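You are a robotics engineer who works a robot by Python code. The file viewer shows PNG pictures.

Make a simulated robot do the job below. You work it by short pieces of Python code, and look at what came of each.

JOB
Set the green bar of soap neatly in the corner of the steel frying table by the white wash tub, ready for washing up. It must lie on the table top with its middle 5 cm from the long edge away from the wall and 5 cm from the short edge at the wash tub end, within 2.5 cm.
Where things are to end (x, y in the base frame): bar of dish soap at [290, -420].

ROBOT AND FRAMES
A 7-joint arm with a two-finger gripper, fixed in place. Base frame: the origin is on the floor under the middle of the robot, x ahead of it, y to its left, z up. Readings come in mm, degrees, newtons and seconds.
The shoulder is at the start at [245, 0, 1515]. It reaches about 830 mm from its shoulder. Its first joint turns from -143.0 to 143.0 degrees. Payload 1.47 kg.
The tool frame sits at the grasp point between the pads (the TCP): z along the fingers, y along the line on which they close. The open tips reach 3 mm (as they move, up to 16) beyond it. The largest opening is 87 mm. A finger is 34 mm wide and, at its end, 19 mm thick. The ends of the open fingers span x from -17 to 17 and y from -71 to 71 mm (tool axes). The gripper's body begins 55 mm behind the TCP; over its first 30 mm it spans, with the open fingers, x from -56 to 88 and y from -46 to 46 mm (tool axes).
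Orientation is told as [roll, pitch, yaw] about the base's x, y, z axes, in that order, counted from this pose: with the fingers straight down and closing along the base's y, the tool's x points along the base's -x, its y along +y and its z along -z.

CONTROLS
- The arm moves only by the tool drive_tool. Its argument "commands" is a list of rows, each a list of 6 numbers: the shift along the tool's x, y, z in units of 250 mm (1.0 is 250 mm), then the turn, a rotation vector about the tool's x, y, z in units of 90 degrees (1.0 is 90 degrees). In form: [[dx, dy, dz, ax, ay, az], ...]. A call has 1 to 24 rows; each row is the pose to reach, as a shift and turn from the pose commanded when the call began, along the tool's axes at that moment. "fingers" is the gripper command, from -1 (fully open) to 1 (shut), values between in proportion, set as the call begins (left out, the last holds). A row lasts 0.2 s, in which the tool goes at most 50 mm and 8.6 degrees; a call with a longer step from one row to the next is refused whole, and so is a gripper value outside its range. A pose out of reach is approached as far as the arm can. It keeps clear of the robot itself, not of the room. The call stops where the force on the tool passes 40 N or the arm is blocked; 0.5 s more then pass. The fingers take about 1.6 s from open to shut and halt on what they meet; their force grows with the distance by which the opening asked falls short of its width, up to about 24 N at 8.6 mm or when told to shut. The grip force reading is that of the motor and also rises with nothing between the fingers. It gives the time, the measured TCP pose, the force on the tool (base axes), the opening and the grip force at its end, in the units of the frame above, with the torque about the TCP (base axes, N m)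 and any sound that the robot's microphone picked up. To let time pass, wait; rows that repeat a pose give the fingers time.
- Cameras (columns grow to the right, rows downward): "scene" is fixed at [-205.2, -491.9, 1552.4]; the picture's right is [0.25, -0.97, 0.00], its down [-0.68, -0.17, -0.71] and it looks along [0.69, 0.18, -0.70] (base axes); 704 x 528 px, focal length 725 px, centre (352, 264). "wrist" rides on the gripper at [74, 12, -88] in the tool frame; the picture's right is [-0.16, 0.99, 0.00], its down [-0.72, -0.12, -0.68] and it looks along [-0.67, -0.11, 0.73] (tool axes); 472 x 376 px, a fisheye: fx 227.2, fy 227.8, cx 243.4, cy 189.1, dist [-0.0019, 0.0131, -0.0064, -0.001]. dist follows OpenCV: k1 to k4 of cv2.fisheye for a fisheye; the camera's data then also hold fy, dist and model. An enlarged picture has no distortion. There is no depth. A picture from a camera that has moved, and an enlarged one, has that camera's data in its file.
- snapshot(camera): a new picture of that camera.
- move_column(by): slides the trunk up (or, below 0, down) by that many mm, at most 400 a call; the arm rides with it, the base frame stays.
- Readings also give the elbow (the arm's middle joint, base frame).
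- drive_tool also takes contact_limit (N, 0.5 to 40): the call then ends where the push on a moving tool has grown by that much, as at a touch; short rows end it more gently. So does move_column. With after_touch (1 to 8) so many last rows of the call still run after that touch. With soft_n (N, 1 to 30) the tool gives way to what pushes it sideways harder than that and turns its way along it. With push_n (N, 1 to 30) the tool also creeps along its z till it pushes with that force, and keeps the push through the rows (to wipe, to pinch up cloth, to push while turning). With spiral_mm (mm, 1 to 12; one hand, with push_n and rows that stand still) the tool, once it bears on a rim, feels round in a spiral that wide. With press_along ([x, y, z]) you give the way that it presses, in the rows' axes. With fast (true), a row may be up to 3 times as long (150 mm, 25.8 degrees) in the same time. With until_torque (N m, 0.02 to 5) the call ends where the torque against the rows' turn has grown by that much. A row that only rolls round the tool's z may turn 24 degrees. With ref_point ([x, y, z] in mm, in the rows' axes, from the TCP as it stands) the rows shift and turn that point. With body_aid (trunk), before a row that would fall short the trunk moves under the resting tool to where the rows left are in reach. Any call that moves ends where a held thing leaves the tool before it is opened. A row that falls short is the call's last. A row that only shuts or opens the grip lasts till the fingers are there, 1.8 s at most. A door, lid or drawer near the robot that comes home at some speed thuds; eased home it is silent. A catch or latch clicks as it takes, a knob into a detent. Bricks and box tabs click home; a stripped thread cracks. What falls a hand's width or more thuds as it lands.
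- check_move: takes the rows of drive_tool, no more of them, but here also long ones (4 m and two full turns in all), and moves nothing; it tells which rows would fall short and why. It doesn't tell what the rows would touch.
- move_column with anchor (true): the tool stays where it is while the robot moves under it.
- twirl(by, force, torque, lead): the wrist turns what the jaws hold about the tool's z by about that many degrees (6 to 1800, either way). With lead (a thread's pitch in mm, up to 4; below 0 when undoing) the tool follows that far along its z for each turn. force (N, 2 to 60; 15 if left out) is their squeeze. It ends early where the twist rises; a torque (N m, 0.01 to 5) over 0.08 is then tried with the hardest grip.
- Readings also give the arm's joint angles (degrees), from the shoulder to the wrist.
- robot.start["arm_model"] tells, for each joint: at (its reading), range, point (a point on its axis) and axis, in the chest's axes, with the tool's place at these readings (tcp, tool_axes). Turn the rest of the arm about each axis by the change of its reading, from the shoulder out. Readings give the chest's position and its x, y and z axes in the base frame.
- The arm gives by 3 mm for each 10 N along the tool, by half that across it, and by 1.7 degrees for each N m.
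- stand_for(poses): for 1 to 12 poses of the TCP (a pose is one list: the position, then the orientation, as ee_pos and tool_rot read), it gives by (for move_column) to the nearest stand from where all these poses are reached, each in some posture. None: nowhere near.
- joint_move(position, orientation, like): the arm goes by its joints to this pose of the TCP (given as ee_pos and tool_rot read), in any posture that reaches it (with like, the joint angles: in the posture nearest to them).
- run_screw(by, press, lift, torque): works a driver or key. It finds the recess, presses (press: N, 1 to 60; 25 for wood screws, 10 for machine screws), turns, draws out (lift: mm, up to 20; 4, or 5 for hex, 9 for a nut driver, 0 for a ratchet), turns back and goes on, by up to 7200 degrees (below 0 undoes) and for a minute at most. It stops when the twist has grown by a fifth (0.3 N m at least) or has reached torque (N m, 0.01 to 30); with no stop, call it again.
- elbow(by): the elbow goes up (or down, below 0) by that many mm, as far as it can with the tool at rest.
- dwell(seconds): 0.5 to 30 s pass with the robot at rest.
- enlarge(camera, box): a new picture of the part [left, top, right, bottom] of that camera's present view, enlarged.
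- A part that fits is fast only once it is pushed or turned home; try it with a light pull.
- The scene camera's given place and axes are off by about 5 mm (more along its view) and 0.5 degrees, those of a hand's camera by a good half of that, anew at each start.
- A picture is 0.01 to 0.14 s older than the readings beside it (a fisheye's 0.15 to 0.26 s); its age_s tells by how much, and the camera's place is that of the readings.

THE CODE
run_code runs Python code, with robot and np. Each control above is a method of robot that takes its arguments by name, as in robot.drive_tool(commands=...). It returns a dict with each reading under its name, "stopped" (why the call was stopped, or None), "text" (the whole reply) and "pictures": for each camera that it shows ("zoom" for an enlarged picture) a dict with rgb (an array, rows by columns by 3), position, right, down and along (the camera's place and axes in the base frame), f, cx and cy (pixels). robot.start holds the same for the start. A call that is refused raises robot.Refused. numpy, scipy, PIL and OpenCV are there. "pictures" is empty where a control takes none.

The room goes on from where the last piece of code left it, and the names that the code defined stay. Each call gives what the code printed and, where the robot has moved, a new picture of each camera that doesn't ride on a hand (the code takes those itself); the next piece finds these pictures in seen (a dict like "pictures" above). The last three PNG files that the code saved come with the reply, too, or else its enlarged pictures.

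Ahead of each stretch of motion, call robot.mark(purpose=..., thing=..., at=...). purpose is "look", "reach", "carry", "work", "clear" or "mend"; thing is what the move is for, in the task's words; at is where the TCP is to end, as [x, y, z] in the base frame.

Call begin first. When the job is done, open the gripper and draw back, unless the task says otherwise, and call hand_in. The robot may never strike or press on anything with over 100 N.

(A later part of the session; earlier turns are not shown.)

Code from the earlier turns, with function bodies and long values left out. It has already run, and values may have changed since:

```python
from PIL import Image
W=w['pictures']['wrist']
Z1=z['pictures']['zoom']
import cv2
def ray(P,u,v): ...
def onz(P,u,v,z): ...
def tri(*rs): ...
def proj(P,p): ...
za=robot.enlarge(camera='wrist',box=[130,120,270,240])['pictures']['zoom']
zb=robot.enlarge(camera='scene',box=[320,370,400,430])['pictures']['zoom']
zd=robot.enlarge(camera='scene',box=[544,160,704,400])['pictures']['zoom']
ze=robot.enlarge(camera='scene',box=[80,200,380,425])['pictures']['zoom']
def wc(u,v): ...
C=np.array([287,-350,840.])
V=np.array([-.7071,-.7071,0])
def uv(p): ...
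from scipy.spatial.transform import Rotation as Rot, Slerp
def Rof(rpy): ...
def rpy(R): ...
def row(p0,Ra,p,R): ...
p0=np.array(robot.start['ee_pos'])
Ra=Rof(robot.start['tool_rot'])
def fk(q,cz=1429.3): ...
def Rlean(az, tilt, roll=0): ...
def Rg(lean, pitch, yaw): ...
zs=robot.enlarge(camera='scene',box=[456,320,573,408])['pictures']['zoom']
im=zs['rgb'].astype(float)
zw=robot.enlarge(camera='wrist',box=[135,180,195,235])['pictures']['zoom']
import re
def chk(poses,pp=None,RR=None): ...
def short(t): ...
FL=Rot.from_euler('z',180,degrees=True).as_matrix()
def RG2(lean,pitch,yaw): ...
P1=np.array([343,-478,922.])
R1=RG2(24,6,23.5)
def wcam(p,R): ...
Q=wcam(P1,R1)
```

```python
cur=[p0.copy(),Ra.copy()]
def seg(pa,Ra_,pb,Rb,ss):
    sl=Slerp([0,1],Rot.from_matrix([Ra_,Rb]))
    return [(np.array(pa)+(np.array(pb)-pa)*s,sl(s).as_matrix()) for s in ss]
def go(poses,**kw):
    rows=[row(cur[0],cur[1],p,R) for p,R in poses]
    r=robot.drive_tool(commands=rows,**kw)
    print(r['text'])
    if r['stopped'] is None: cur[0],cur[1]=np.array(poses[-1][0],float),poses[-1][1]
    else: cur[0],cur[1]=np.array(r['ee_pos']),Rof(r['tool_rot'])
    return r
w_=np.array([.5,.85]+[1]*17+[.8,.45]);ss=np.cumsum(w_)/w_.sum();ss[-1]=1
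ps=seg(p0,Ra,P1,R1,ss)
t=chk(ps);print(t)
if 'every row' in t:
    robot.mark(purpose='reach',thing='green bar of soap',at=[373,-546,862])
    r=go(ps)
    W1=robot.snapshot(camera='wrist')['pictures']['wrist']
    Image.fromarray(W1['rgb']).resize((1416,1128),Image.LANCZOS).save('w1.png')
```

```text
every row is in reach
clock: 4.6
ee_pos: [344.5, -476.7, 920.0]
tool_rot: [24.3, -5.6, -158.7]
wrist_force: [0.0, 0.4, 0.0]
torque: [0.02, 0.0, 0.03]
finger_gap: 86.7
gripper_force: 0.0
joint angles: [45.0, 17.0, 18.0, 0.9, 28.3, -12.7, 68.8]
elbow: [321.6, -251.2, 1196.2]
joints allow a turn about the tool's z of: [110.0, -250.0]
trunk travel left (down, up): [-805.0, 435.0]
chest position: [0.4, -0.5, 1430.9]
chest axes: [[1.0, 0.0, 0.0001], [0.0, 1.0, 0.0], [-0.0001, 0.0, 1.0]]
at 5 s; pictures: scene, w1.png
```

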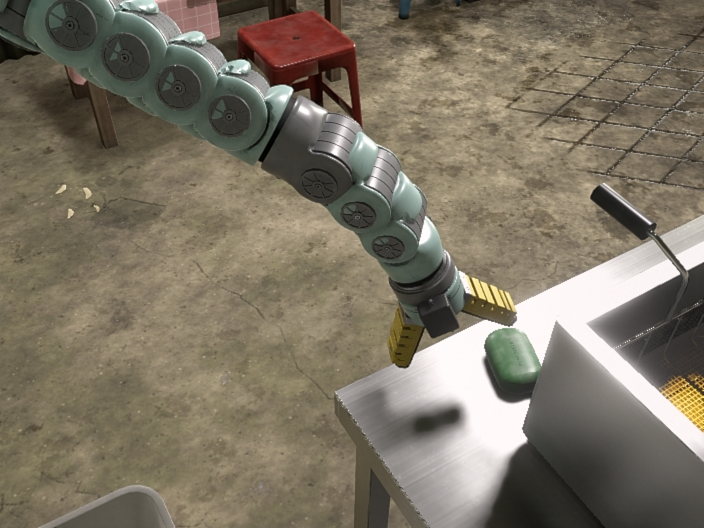

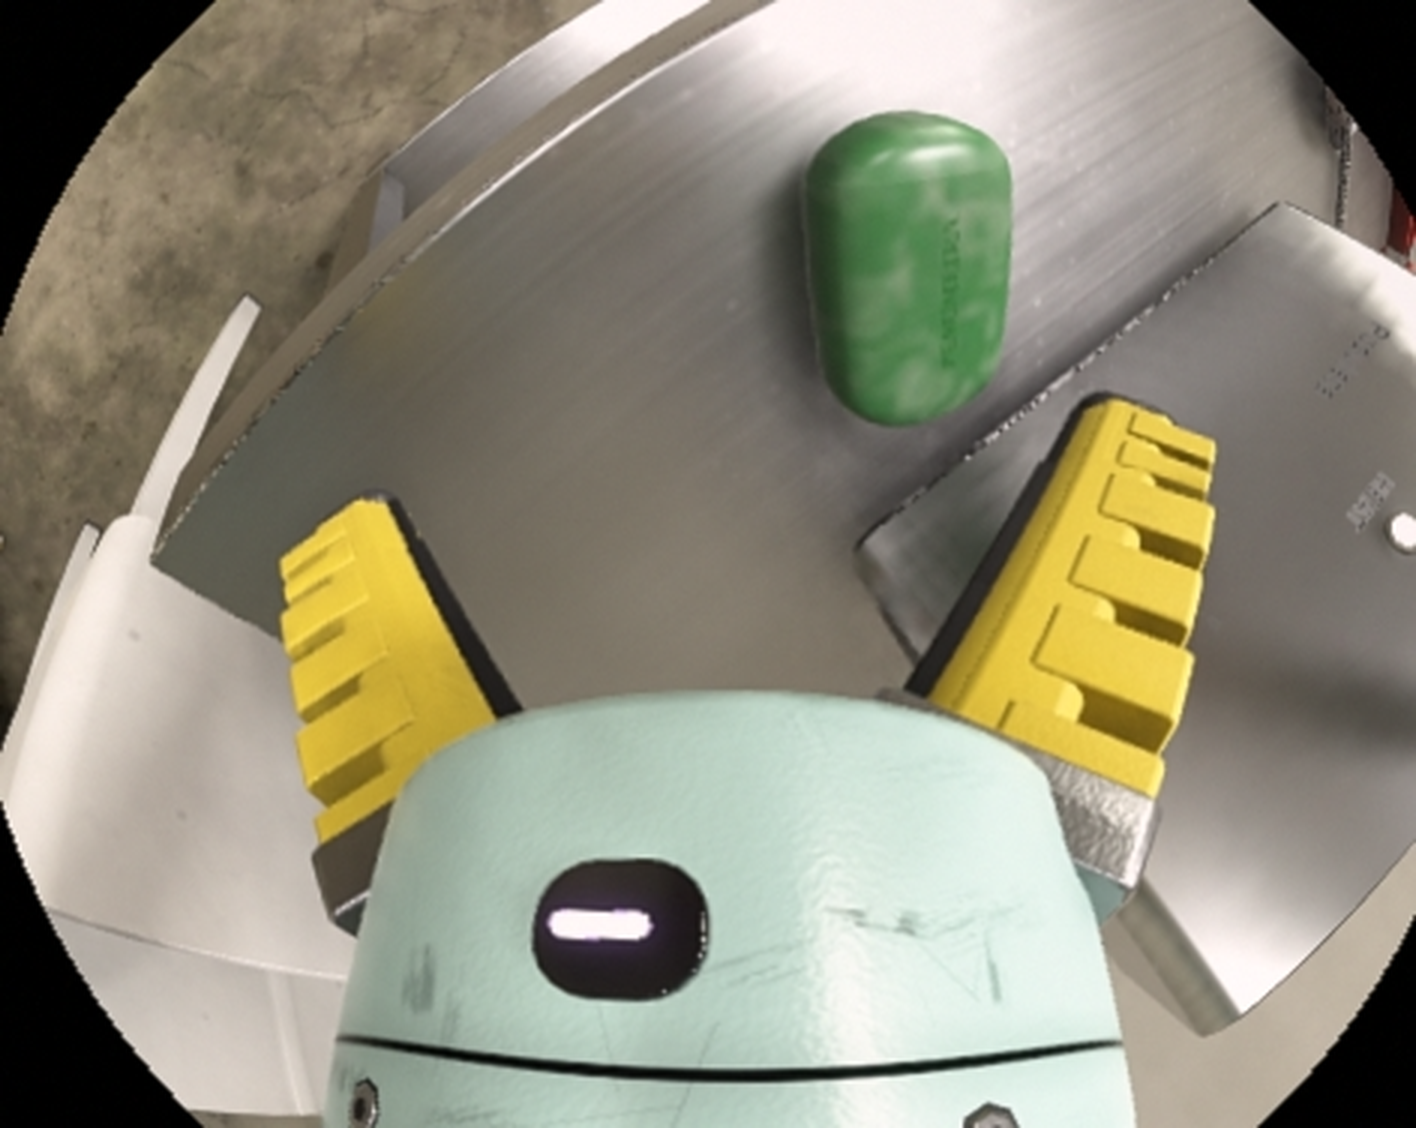

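```python
r1=r
y1=robot.enlarge(camera='wrist',box=[255,30,350,148])['pictures']['zoom']
Image.fromarray(y1['rgb']).resize((944,944),Image.BICUBIC).save('y1.png')
y2=robot.enlarge(camera='wrist',box=[35,160,90,215])['pictures']['zoom']
Image.fromarray(y2['rgb']).resize((944,944),Image.BICUBIC).save('y2.png')
y3=robot.enlarge(camera='scene',box=[370,250,570,400])['pictures']['zoom']
Image.fromarray(y3['rgb']).resize((1408,1056),Image.BICUBIC).save('y3.png')
print(tri(ray(W1,151/3,562/3),ray(za,382,196)),tri(ray(W1,151/3,562/3),ray(zb,135,192)))
```

```text
(array([ 291.03875098, -350.78158901,  843.09997434]), [np.float64(3.400594894981633), np.float64(3.4005948949816407)]) (array([ 286.77571394, -345.31873252,  836.22276439]), [np.float64(1.1022097688383323), np.float64(1.1022097688382355)])
at 5 s; pictures: y1.png, y2.png, y3.png
```

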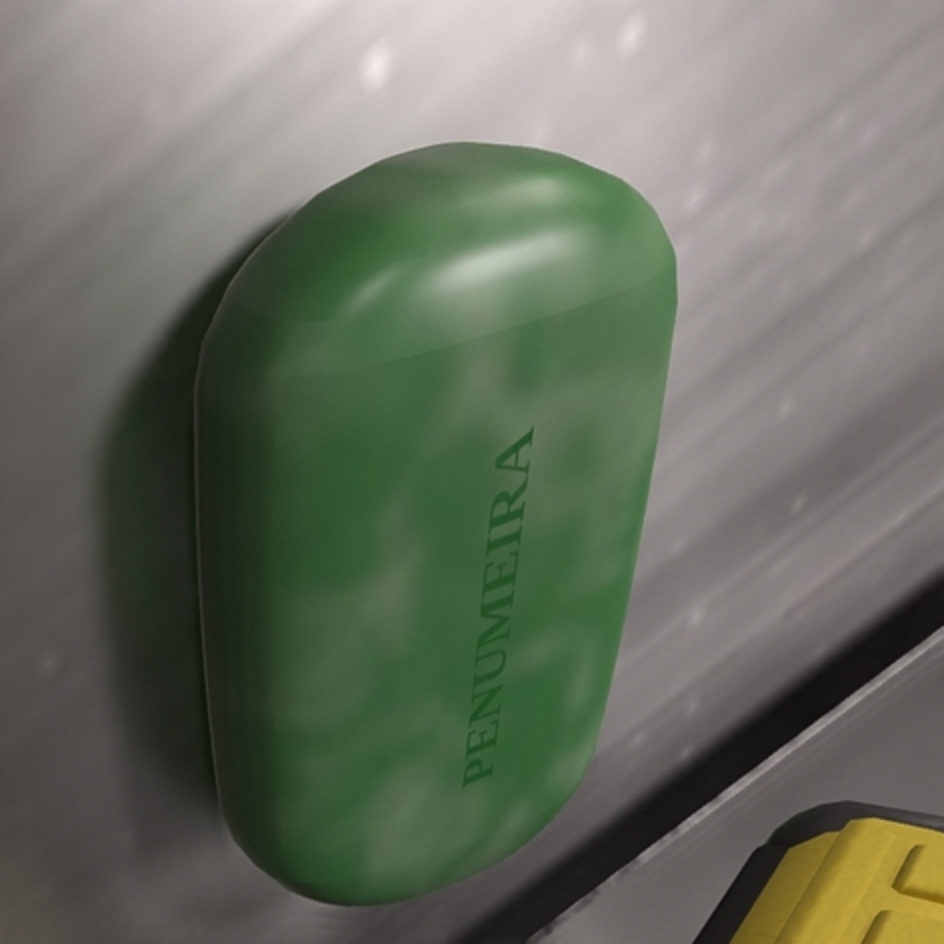

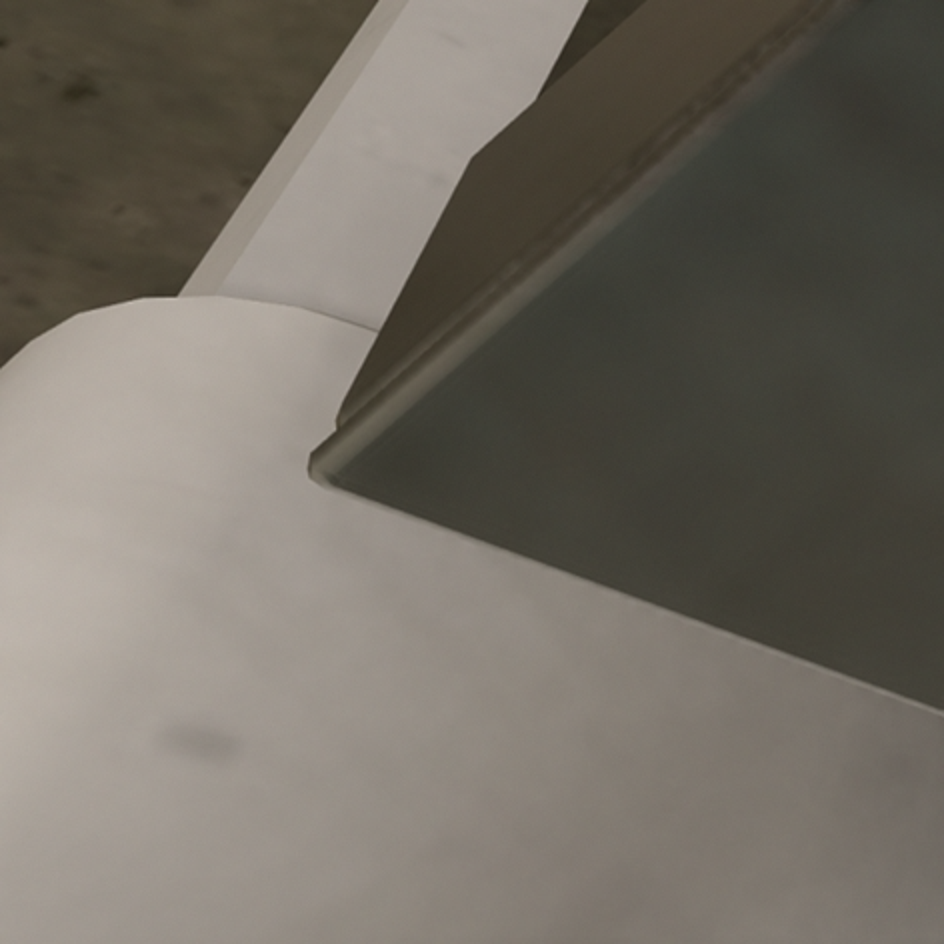

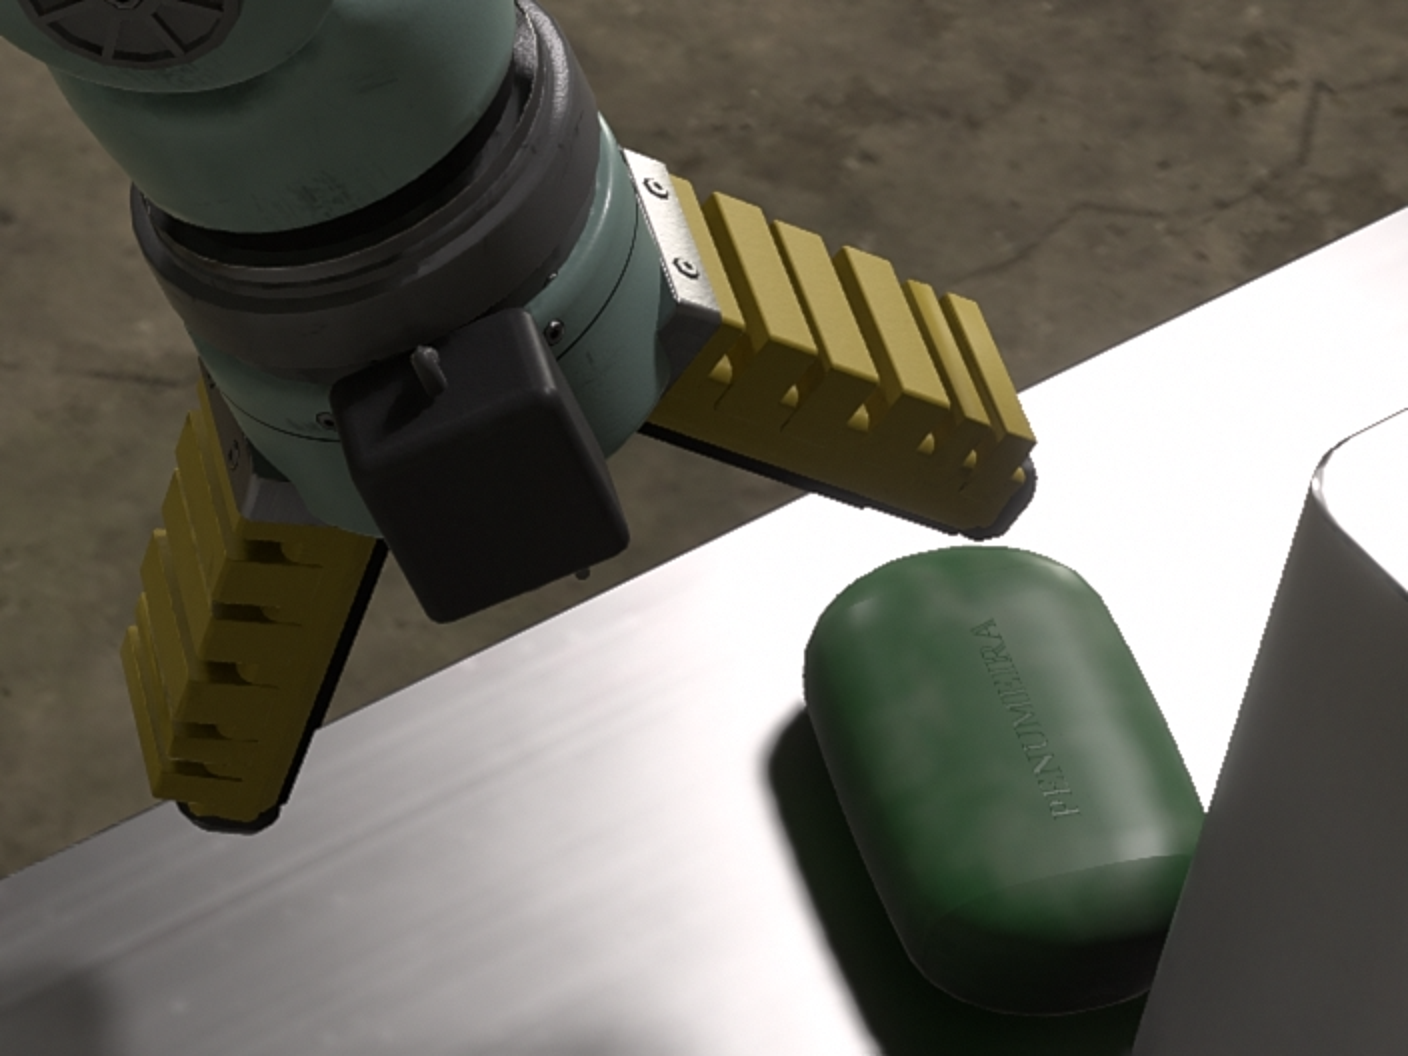

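```python
from scipy.optimize import least_squares
def adj(P,x):
    B=np.array([P['right'],P['down'],P['along']]).T
    B2=B@Rot.from_rotvec(x[3:],degrees=True).as_matrix()
    Q=dict(P);Q['position']=P['position']+B@x[:3];Q['right'],Q['down'],Q['along']=B2.T
    return Q
T0=(p0,Ra);T1=(np.array(r1['ee_pos']),Rof(r1['tool_rot']))
obs=[('C','s',zb,(135,192),None),('C','w',za,(382,196),None),('C','w',y2,(163.5,239),None),
('P1','s',zs,(384,278),None),('P2','s',zs,(405.5,274),None),('A','s',zs,(330.5,106.5),None),
('P1','w',y1,(232.5,394.5),None),('P2','w',y1,(245.5,389),None),('A','w',y1,(266.5,213.5),None),
('F','s',y3,(975/2,300/2),(T1,(1,1))),('F','s',y3,(1035/2,440/2),(T1,(-1,1))),('F','s',y3,(121/2,645/2),(T1,(1,-1))),('F','s',y3,(158/2,797/2),(T1,(-1,-1))),
('F','s',ze,(567,477),(T0,(1,-1))),('F','s',ze,(596,392),(T0,(-1,-1))),
('F','w',W1,(1215/3,440/3),(T1,(1,1))),('F','w',W1,(281/3,558/3),(T1,(1,-1)))]
init=dict(C=[288,-348,840],P1=[352,-552,870],P2=[352,-557,870],A=[391,-540,870],F=[17,73,-10])
def ba(obs,init):
    names=list(init)
    def res(x):
        out=list(x[0:3]/[4,4,7])+list(x[3:6]/.4)+list(x[6:9]/[2,2,3.5])+list(x[9:12]/.25)
        for n,c,P,uv_,T in obs:
            p=x[12+3*names.index(n):][:3]
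            if T: p=T[0][0]+T[0][1]@(p*[T[1][0],T[1][1],1])
            Q=adj(P,x[:6] if c=='s' else x[6:12])
            out+=list((proj(Q,p)-uv_)/P['f']*np.linalg.norm(p-P['position'])/0.6)
        return np.array(out)
    s=least_squares(res,np.r_[np.zeros(12),np.concatenate([init[n] for n in names])])
    sd=np.sqrt(np.diag(np.linalg.inv(s.jac.T@s.jac)))
    print(s.x[:12].round(2),'cost',s.cost);print(s.fun[12:].round(1))
    pts={n:s.x[12+3*i:15+3*i] for i,n in enumerate(names)}
    for i,n in enumerate(names):print(n,pts[n].round(1),sd[12+3*i:15+3*i].round(1))
    return s.x[:6],s.x[6:12],pts
xs,xw,pts=ba(obs,init)
sil_s=np.array([(620,89),(700,94),(790,127),(848,180),(940,360),(1020,535),(900,860),(760,892),(660,883),(570,845),(520,790),(430,590),(350,380),(340,300),(370,208),(430,150),(500,113)])/2
sil_w=np.array([(460,142),(560,154),(630,186),(668,230),(677,290),(645,500),(600,730),(560,810),(480,870),(370,906),(290,893),(235,845),(215,760),(203,560),(196,390),(225,290),(300,208),(380,163)])/2
th,ph=np.meshgrid(np.linspace(0,2*np.pi,48,endpoint=False),np.linspace(0,np.pi/2,12))
def soap_pts(x):
    cx,cy,cz,yw,a,b,c,n,cap,m=x
    sp=lambda v,e:np.sign(v)*np.abs(v)**(2/e)
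    k=sp(np.cos(ph),m);X=a-cap+cap*sp(np.sin(ph),m);Y=b*k*sp(np.cos(th),n);Zz=c*k*sp(np.sin(th),n)
    Pn=np.stack([X,Y,Zz],-1).reshape(-1,3);Pn=np.r_[Pn,Pn*[-1,1,1]]
    return Rot.from_euler('z',yw,degrees=True).apply(Pn)+[cx,cy,cz]
from scipy.spatial import ConvexHull
def silres(x,views):
    Pn=soap_pts(x);out=[]
    for Q,sil in views:
        q=Pn-Q['position'];d=q@Q['along'];uv_=np.c_[Q['cx']+Q['f']*(q@Q['right'])/d,Q['cy']+Q['f']*(q@Q['down'])/d]
        E=ConvexHull(uv_).equations
        out+=list((sil@E[:,:2].T+E[:,2]).max(1)*d.mean()/Q['f'])
    return np.array(out)
views=[(adj(zs,xs),sil_s),(adj(y1,xw),sil_w)]
ztop=np.mean([pts[k][2] for k in('P1','P2','A')])
f=least_squares(lambda x:np.r_[silres(x,views),x[2]+x[6]-ztop],[373,-546,855,23.5,45,28,15,3,15,2.3],diff_step=1e-4)
print(f.x.round(1),f.fun.round(1));SO=f.x
```

```text
[-2.04 -1.36  5.75  0.16  0.46 -0.46 -1.71 -0.37  6.62  0.08  0.39 -0.09] cost 8.575575031145007
[ 0.4 -0.4  0.9 -0.3  0.3  0.1  0.4 -0.3  0.1 -0.1  0.5 -0.5 -0.4  0.1
 -0.1  0.  -0.6  0.1 -1.  -0.1  0.1  0.7  0.2  0.7 -0.5  0.1  0.  -0.6
 -0.4  0.4  0.4 -0.1 -0.7 -0.1]
C [ 289.9 -352.3  841.9] [0.6 0.6 2.7]
P1 [ 354.5 -557.3  877.4] [0.6 1.5 2.6]
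P2 [ 356.3 -561.1  877.5] [0.6 1.5 2.6]
A [ 395.5 -543.3  877.5] [0.7 1.5 2.6]
F [ 16.9  74.2 -13.4] [0.3 0.5 2.4]
[ 374.6 -550.5  861.8   24.8   44.9   26.6   16.5    3.5   19.3    2. ] [ 1.2  0.5 -0.4 -0.4  0.1 -0.  -0.2  0.8  0.2  0.1  0.2  1.   0.5  0.5
 -0.  -0.5  0.6 -0.4 -0.7 -0.2  0.4  0.1  0.4 -0.1 -0.   0.3 -0.8 -0.5
 -0.1 -0.1 -0.5 -0.9 -0.2  0.1  0.2  0.8]
at 5 s; pictures: none, as the robot has not moved
```

```python
def tool_pt(Q,T,u,v,xx):
    o,d=ray(Q,u,v);ot=T[1].T@(o-T[0]);dt=T[1].T@d
    return (ot+dt*(xx-ot[0])/dt[0]).round(1),dt.round(2)
Q=adj(y3,xs)
for uv_ in [(642,430),(862,507),(975,540),(1000,533),(1033,490),(387,545),(322,730),(278,820),(250,833),(190,826),(176,805)]:
    print(uv_,*tool_pt(Q,T1,uv_[0]/2,uv_[1]/2,-16))
Q=adj(W1,xw)
for uv_ in [(905,690),(1040,465),(1080,400),(1105,392),(1165,412),(522,710),(418,540),(392,495),(372,490),(340,503)]:
    print(uv_,*tool_pt(Q,T1,uv_[0]/3,uv_[1]/3,16))
y4=robot.enlarge(camera='wrist',box=[325,115,415,195])['pictures']['zoom']
Image.fromarray(y4['rgb']).resize((944,944),Image.BICUBIC).save('y4.png')
y5=robot.enlarge(camera='wrist',box=[85,150,175,230])['pictures']['zoom']
Image.fromarray(y5['rgb']).resize((944,944),Image.BICUBIC).save('y5.png')
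```

```text
(642, 430) [-16.   20.7 -47.2] [ 0.71 -0.06  0.71]
(862, 507) [-16.   46.  -13.5] [ 0.69 -0.03  0.73]
(975, 540) [-16.   59.7   2.9] [ 0.68 -0.01  0.74]
(1000, 533) [-16.   63.7   3.6] [ 0.68 -0.    0.74]
(1033, 490) [-16.   71.   -2.7] [0.68 0.01 0.73]
(387, 545) [-16.  -22.1 -45.1] [ 0.7  -0.11  0.7 ]
(322, 730) [-16.  -45.6 -12.5] [ 0.68 -0.14  0.72]
(278, 820) [-16.  -59.3   3.1] [ 0.67 -0.15  0.73]
(250, 833) [-16.  -64.4   3.5] [ 0.67 -0.16  0.73]
(190, 826) [-16.  -72.2  -3.3] [ 0.67 -0.17  0.72]
(176, 805) [-16.  -72.3  -9. ] [ 0.67 -0.17  0.72]
(905, 690) [ 16.   18.4 -47.5] [-0.81  0.13  0.58]
(1040, 465) [ 16.   43.7 -14.6] [-0.56  0.36  0.75]
(1080, 400) [16.  57.   1.4] [-0.47  0.42  0.77]
(1105, 392) [16.  62.6  3.3] [-0.46  0.46  0.76]
(1165, 412) [16.  70.3 -3.7] [-0.46  0.53  0.71]
(522, 710) [ 16.  -20.5 -45.7] [-0.73 -0.41  0.55]
(418, 540) [ 16.  -45.2 -13.7] [-0.51 -0.52  0.69]
(392, 495) [ 16.  -56.1   0.2] [-0.44 -0.55  0.71]
(372, 490) [ 16.  -61.9   3.1] [-0.42 -0.57  0.71]
(340, 503) [ 16.  -68.3   1. ] [-0.42 -0.61  0.68]
at 5 s; pictures: y4.png, y5.png
```

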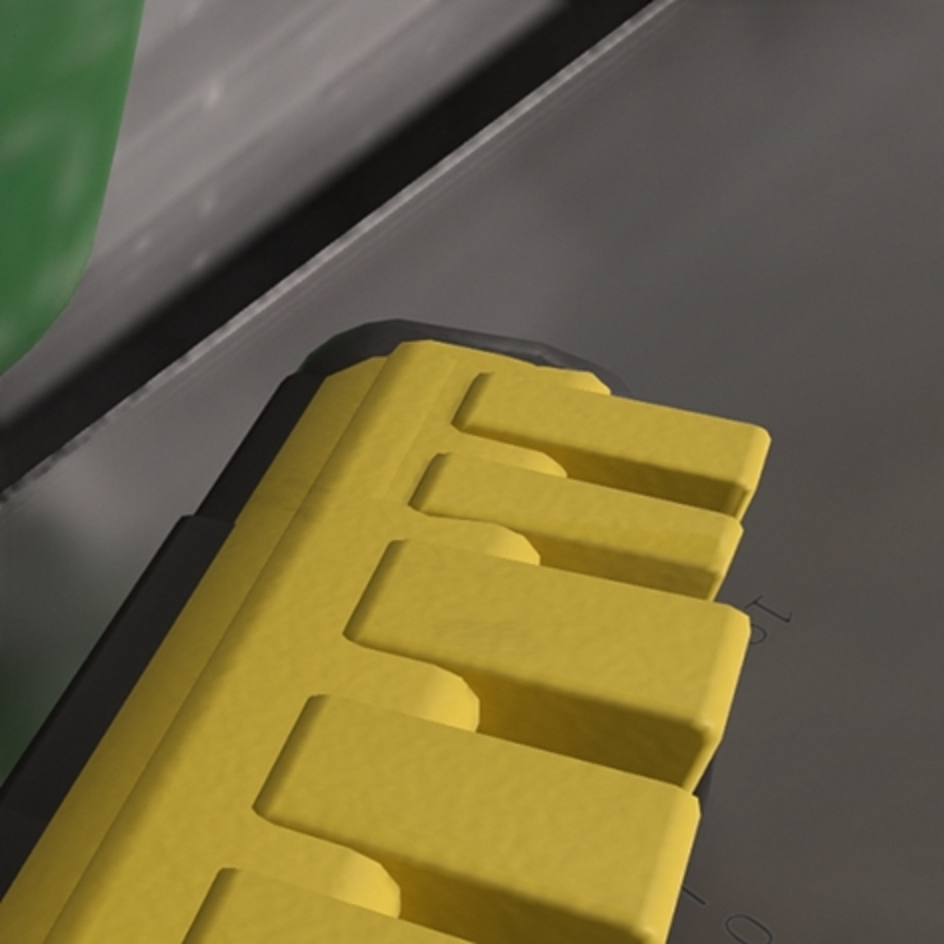

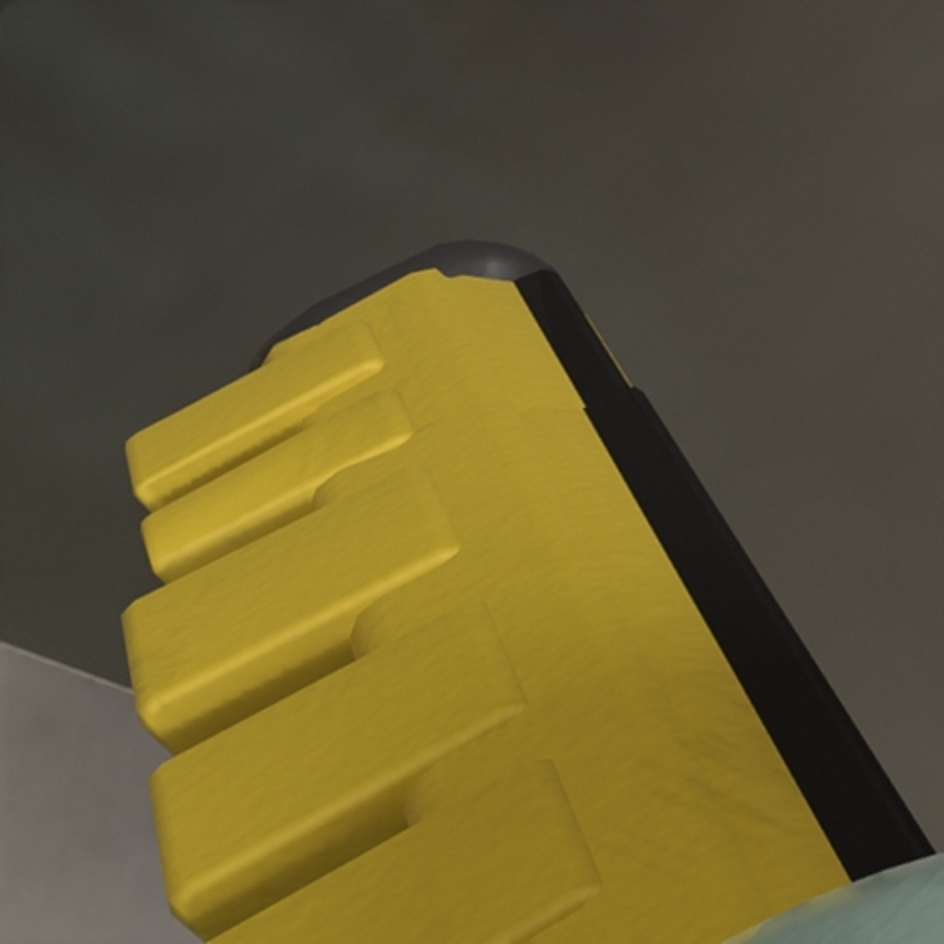

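```python
sc=SO[:3].copy();yw=24.5
ein=np.array([-np.sin(np.radians(yw)),np.cos(np.radians(yw)),0]);el=np.array([np.cos(np.radians(yw)),np.sin(np.radians(yw)),0])
for dz in (255,265,275,285):
  for lean,pitch in ((11,8),(12,8),(13,8),(14,8)):
    out=[]
    for off in (2,5,8,11):
        G=sc+ein*off;G[2]=868.5
        R=RG2(lean,pitch,yw);Rp=RG2(lean,pitch,45);D=np.array([0,0,dz])
        out.append((off,short(chk([(P1+D,R1),(G+D,R),(G+ein*12+[0,0,20]+D,R),(np.array([295,-428,886])+D,Rp),(np.array([290,-420,868])+D,Rp)],*cur))))
    print(dz,lean,pitch,out)
```

```text
255 11 8 [(2, 'r2:x:11.0/1.0'), (5, 'r2:x:9.0/1.0'), (8, 'r2:x:7.0/1.0'), (11, 'r2:x:5.0/1.0')]
255 12 8 [(2, 'r2:x:8.0/1.0'), (5, 'r2:x:6.0/1.0'), (8, 'r2:x:4.0/1.0'), (11, 'ok')]
255 13 8 [(2, 'r2:x:6.0/1.0'), (5, 'r2:x:5.0/1.0'), (8, 'ok'), (11, 'ok')]
255 14 8 [(2, 'r2:x:5.0/0.0'), (5, 'ok'), (8, 'ok'), (11, 'ok')]
265 11 8 [(2, 'r2:x:11.0/1.0'), (5, 'r2:x:8.0/1.0'), (8, 'r2:x:6.0/1.0'), (11, 'r2:x:4.0/1.0')]
265 12 8 [(2, 'r2:x:8.0/1.0'), (5, 'r2:x:6.0/1.0'), (8, 'r2:x:3.0/0.0'), (11, 'ok')]
265 13 8 [(2, 'r2:x:5.0/1.0'), (5, 'ok'), (8, 'ok'), (11, 'ok')]
265 14 8 [(2, 'ok'), (5, 'ok'), (8, 'ok'), (11, 'ok')]
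275 11 8 [(2, 'r2:x:9.0/1.0'), (5, 'r2:x:7.0/1.0'), (8, 'r2:x:4.0/1.0'), (11, 'r2:x:3.0/0.0')]
275 12 8 [(2, 'r2:x:6.0/1.0'), (5, 'r2:x:5.0/1.0'), (8, 'ok'), (11, 'ok')]
275 13 8 [(2, 'r2:x:5.0/1.0'), (5, 'ok'), (8, 'ok'), (11, 'ok')]
275 14 8 [(2, 'ok'), (5, 'ok'), (8, 'ok'), (11, 'ok')]
285 11 8 [(2, 'r2, 4:x:8.0/1.0'), (5, 'r2, 4:x:6.0/1.0'), (8, 'r2, 4:x:5.0/1.0'), (11, 'r4:J36:11.0/2.0')]
285 12 8 [(2, 'r2, 4:x:6.0/1.0'), (5, 'r2:x:5.0/1.0'), (8, 'ok'), (11, 'ok')]
285 13 8 [(2, 'r2:x:5.0/1.0'), (5, 'ok'), (8, 'ok'), (11, 'ok')]
285 14 8 [(2, 'ok'), (5, 'ok'), (8, 'ok'), (11, 'ok')]
at 5 s; pictures: scene
```

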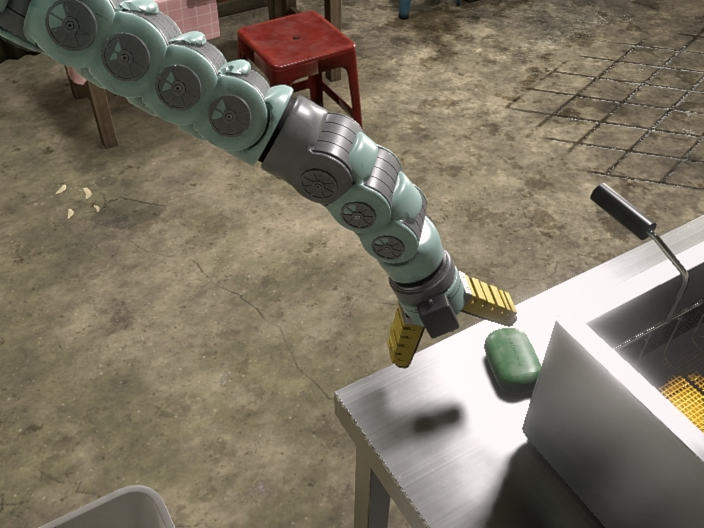

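```python
Q=adj(W1,xw)
p,e=tri(ray(Q,1222/3,1028/3),ray(adj(zd,xs),381,345));print('top corner',uv(p),e)
p,e=tri(ray(Q,857/3,545/3),ray(adj(Z1,xs),386,357));print('bottom corner',uv(p),e)
def onv(Q,u,v,vv):
    o,d=ray(Q,u,v);return uv(o+d*(vv-(o-C)@V)/(d@V))
for nm,a in dict(num=(1215,520),lamp=(1402,530),fr=(1283,205),f1=(1080,400),f2=(905,690),f3=(1160,780),f4=(1100,600),shadow=(1330,700)).items():
    print(nm,onv(Q,a[0]/3,a[1]/3,157))
y6=robot.enlarge(camera='wrist',box=[380,130,460,250])['pictures']['zoom']
Image.fromarray((255*(y6['rgb']/255)**0.7).astype(np.uint8)).resize((944,944),Image.BICUBIC).save('y6.png')
y7=robot.enlarge(camera='wrist',box=[390,150,430,200])['pictures']['zoom']
Image.fromarray((255*(y7['rgb']/255)**0.7).astype(np.uint8)).resize((944,944),Image.BICUBIC).save('y7.png')
```

```text
top corner [149.6 159.2 207.8] [np.float64(0.1072797088914197), np.float64(0.10727970889143683)]
bottom corner [151.  160.9  19.6] [np.float64(0.4258445927042828), np.float64(0.4258445927043643)]
num [241.  157.   99.2]
lamp [285.3 157.  146.9]
fr [397.4 157.   30.1]
f1 [244.6 157.   34.9]
f2 [134.3 157.   74.7]
f3 [174.3 157.  143. ]
f4 [195.8 157.   92.4]
shadow [225.6 157.  161.5]
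at 5 s; pictures: y6.png, y7.png
```

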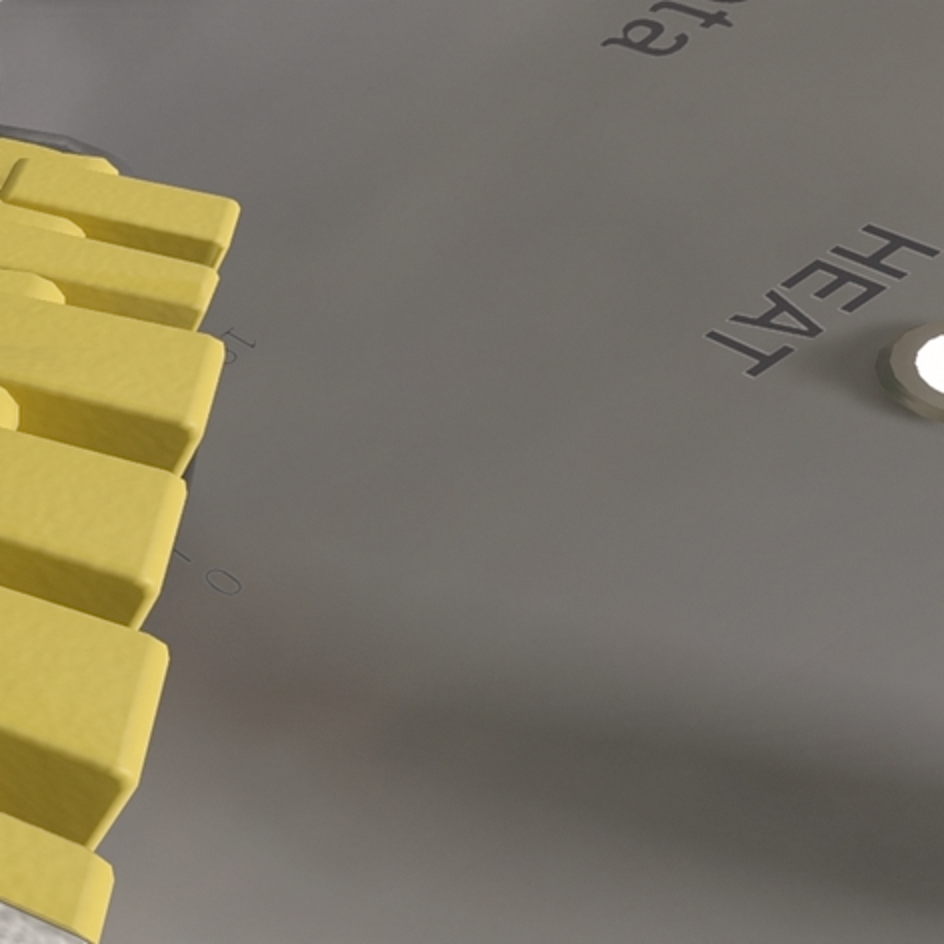

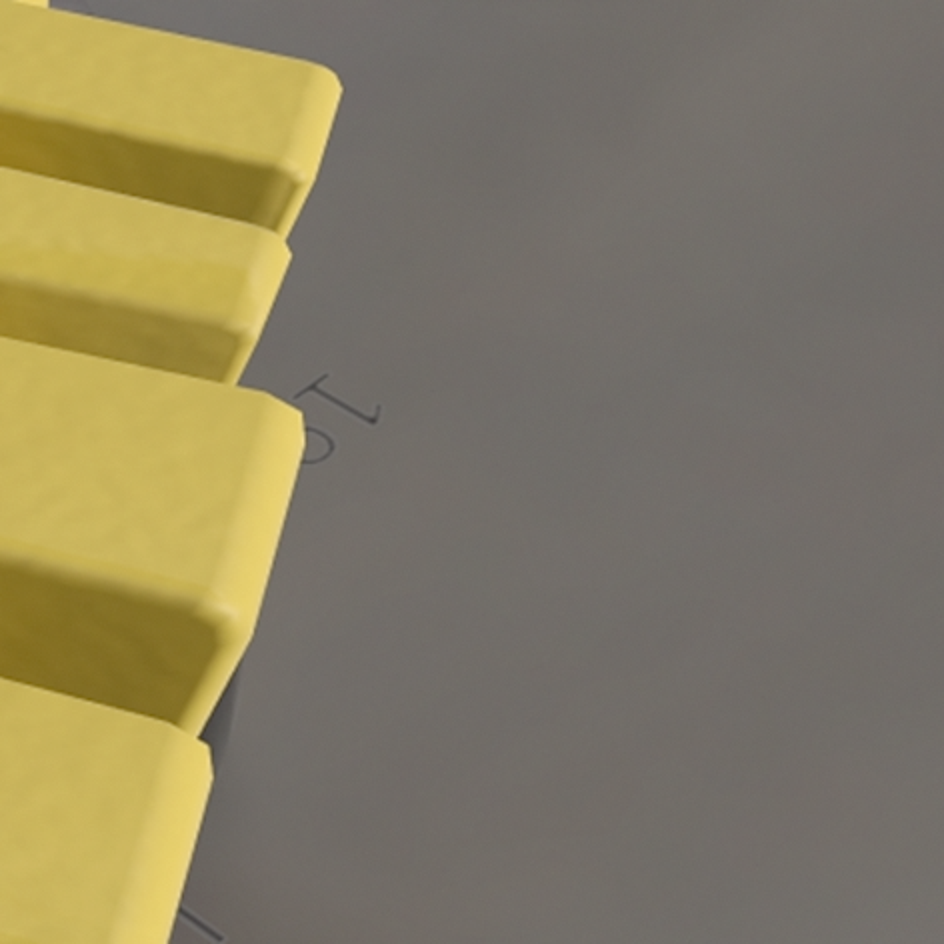

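```python
G=sc+ein*9+el*3;G[2]=869;RG_=RG2(13,8,yw)
robot.mark(purpose='reach',thing='green bar of soap',at=[round(float(v)) for v in G])
r=robot.move_column(by=-270,anchor=True);print(r['text'])
P2=G+ein*8+el*4+[0,0,19];R2=RG2(14,8,yw)
if r['stopped'] is None and np.linalg.norm(np.array(r['ee_pos'])-P1)<6:
    ps=seg(cur[0],cur[1],P2,R2,[.2,.5,.8,1])
    t=chk(ps+[(G,RG_)],*cur);print(t)
    if 'every row' in t:
        r2=go(ps);print(P2,rpy(R2))
W2=robot.snapshot(camera='wrist')['pictures']['wrist']
Image.fromarray(W2['rgb']).resize((1416,1128),Image.LANCZOS).save('w2.png')
```

```text
clock: 9.7
ee_pos: [344.5, -477.1, 920.3]
tool_rot: [24.3, -5.6, -158.7]
wrist_force: [-0.1, -0.4, 0.2]
torque: [0.01, -0.01, -0.02]
finger_gap: 86.7
gripper_force: 0.1
joint angles: [42.3, 15.4, 36.5, 18.7, 51.5, -35.4, 92.1]
elbow: [265.3, -257.1, 1045.4]
trunk travel left (down, up): [-535.0, 705.0]
chest position: [0.1, -0.9, 1161.7]
chest axes: [[1.0, 0.0, 0.0], [0.0, 1.0, 0.0], [0.0, 0.0, 1.0]]
every row is in reach
clock: 10.9
ee_pos: [373.4, -530.2, 886.2]
tool_rot: [13.9, -8.0, -157.6]
wrist_force: [-0.1, -0.1, 0.3]
torque: [0.01, 0.01, 0.01]
finger_gap: 86.7
gripper_force: 0.1
joint angles: [50.9, 28.1, 15.6, 4.3, -1.2, -29.0, 74.8]
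elbow: [356.9, -312.8, 1085.9]
joints allow a turn about the tool's z of: [90.0, -260.0]
trunk travel left (down, up): [-535.0, 705.0]
chest position: [0.1, 0.5, 1160.0]
chest axes: [[1.0, 0.0001, 0.0], [-0.0001, 1.0, 0.0001], [0.0, -0.0001, 1.0]]
[ 373.87760899 -532.13628833  888.        ] [  14.13209844   -7.76087884 -157.44730094]
at 11 s; pictures: scene, w2.png
```

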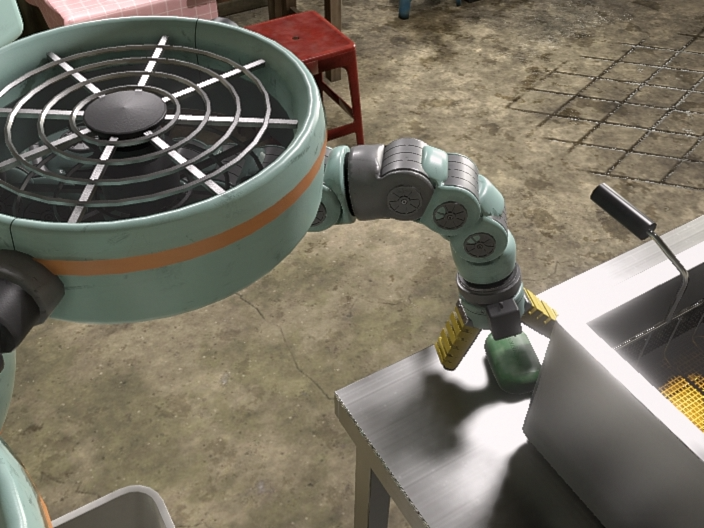

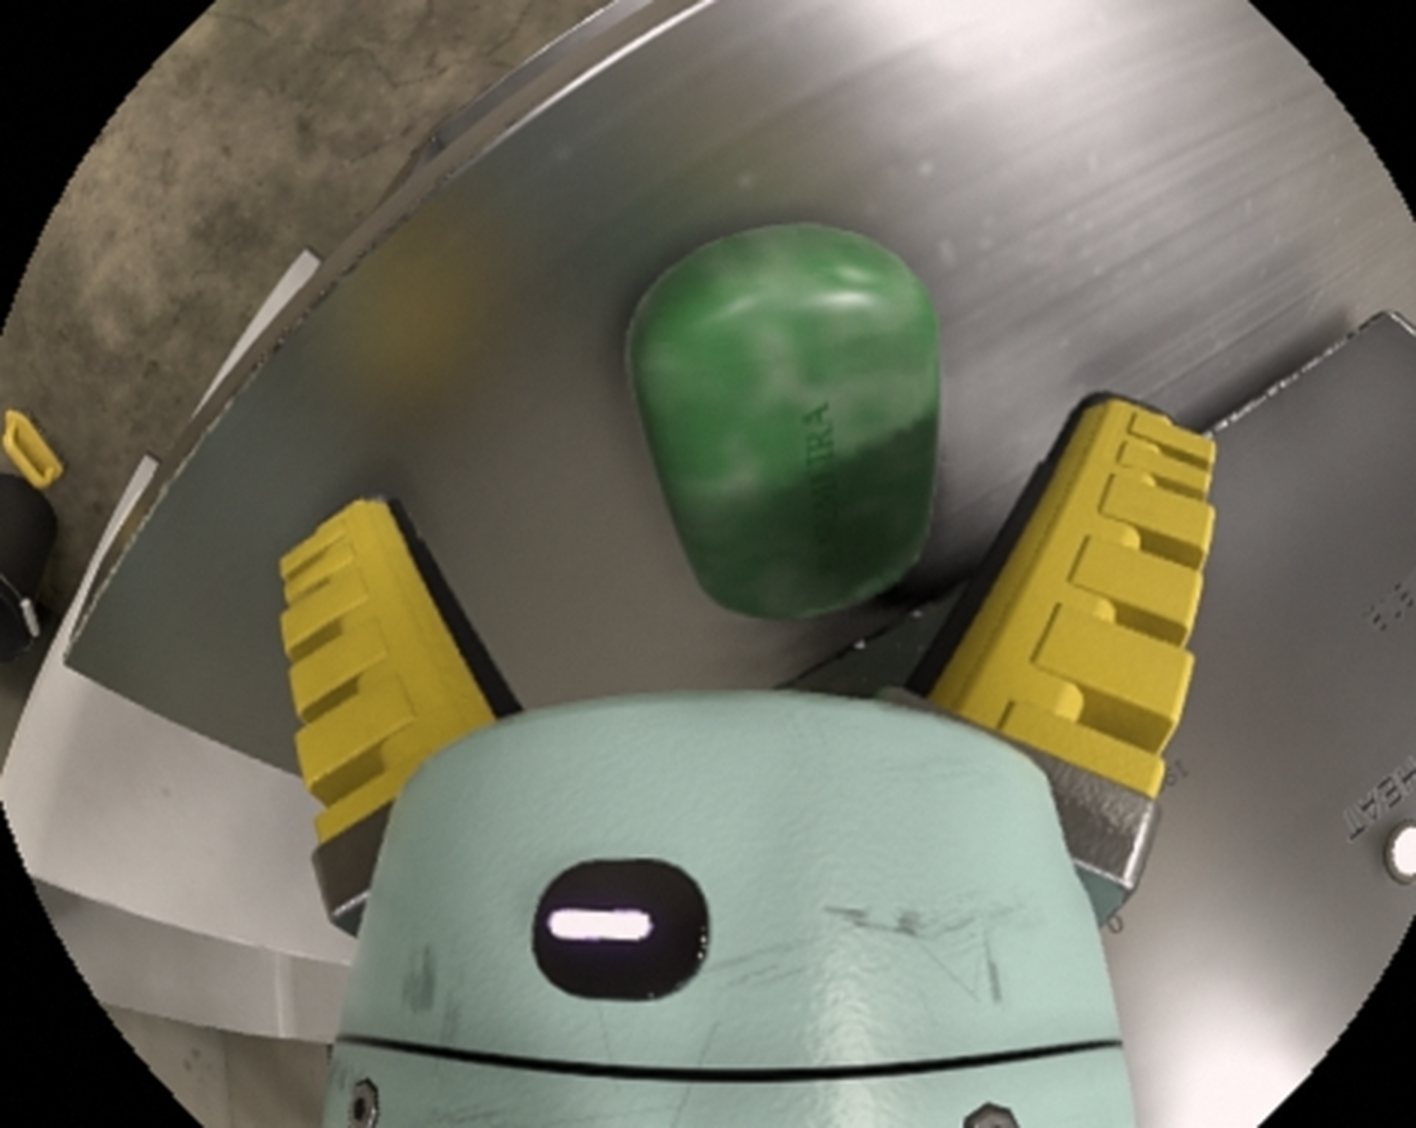

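```python
T2=(np.array(r2['ee_pos']),Rof(r2['tool_rot']))
v1=robot.enlarge(camera='wrist',box=[200,48,325,212])['pictures']['zoom']
Q=adj(v1,xw)
im=np.array(Image.fromarray(v1['rgb']).resize((1416,1416),Image.BICUBIC))
uvs=np.array([proj(Q,p) for p in soap_pts(SO)])*3
cv2.polylines(im,[uvs[ConvexHull(uvs).vertices].astype(np.int32)],True,(255,0,0),1)
for k in('P1','P2','A'):cv2.circle(im,tuple((proj(Q,pts[k])*3).astype(int)),3,(255,255,0),1)
for a in((375,66),(630,36)):
    for z,c in((838,(255,0,0)),(843,(0,160,0)),(848,(0,0,255))):
        cv2.circle(im,tuple((proj(Q,onz(adj(y1,xw),a[0]/2,a[1]/2,z))*3).astype(int)),2,c,-1)
Image.fromarray(im).save('v1.png')
v2=robot.enlarge(camera='scene',box=[420,280,580,400])['pictures']['zoom']
Image.fromarray(v2['rgb']).resize((1408,1056),Image.BICUBIC).save('v2.png')
Q2=adj(W2,xw)
print('0 mark',onv(Q2,1116/3,924/3,158),onv(adj(y6,xw),112,291,158),'19',onv(Q2,1180/3,772/3,158))
```

```text
0 mark [215.7 158.  121.3] [216.  158.  121.2] 19 [245.5 158.   97.1]
at 11 s; pictures: v1.png, v2.png
```

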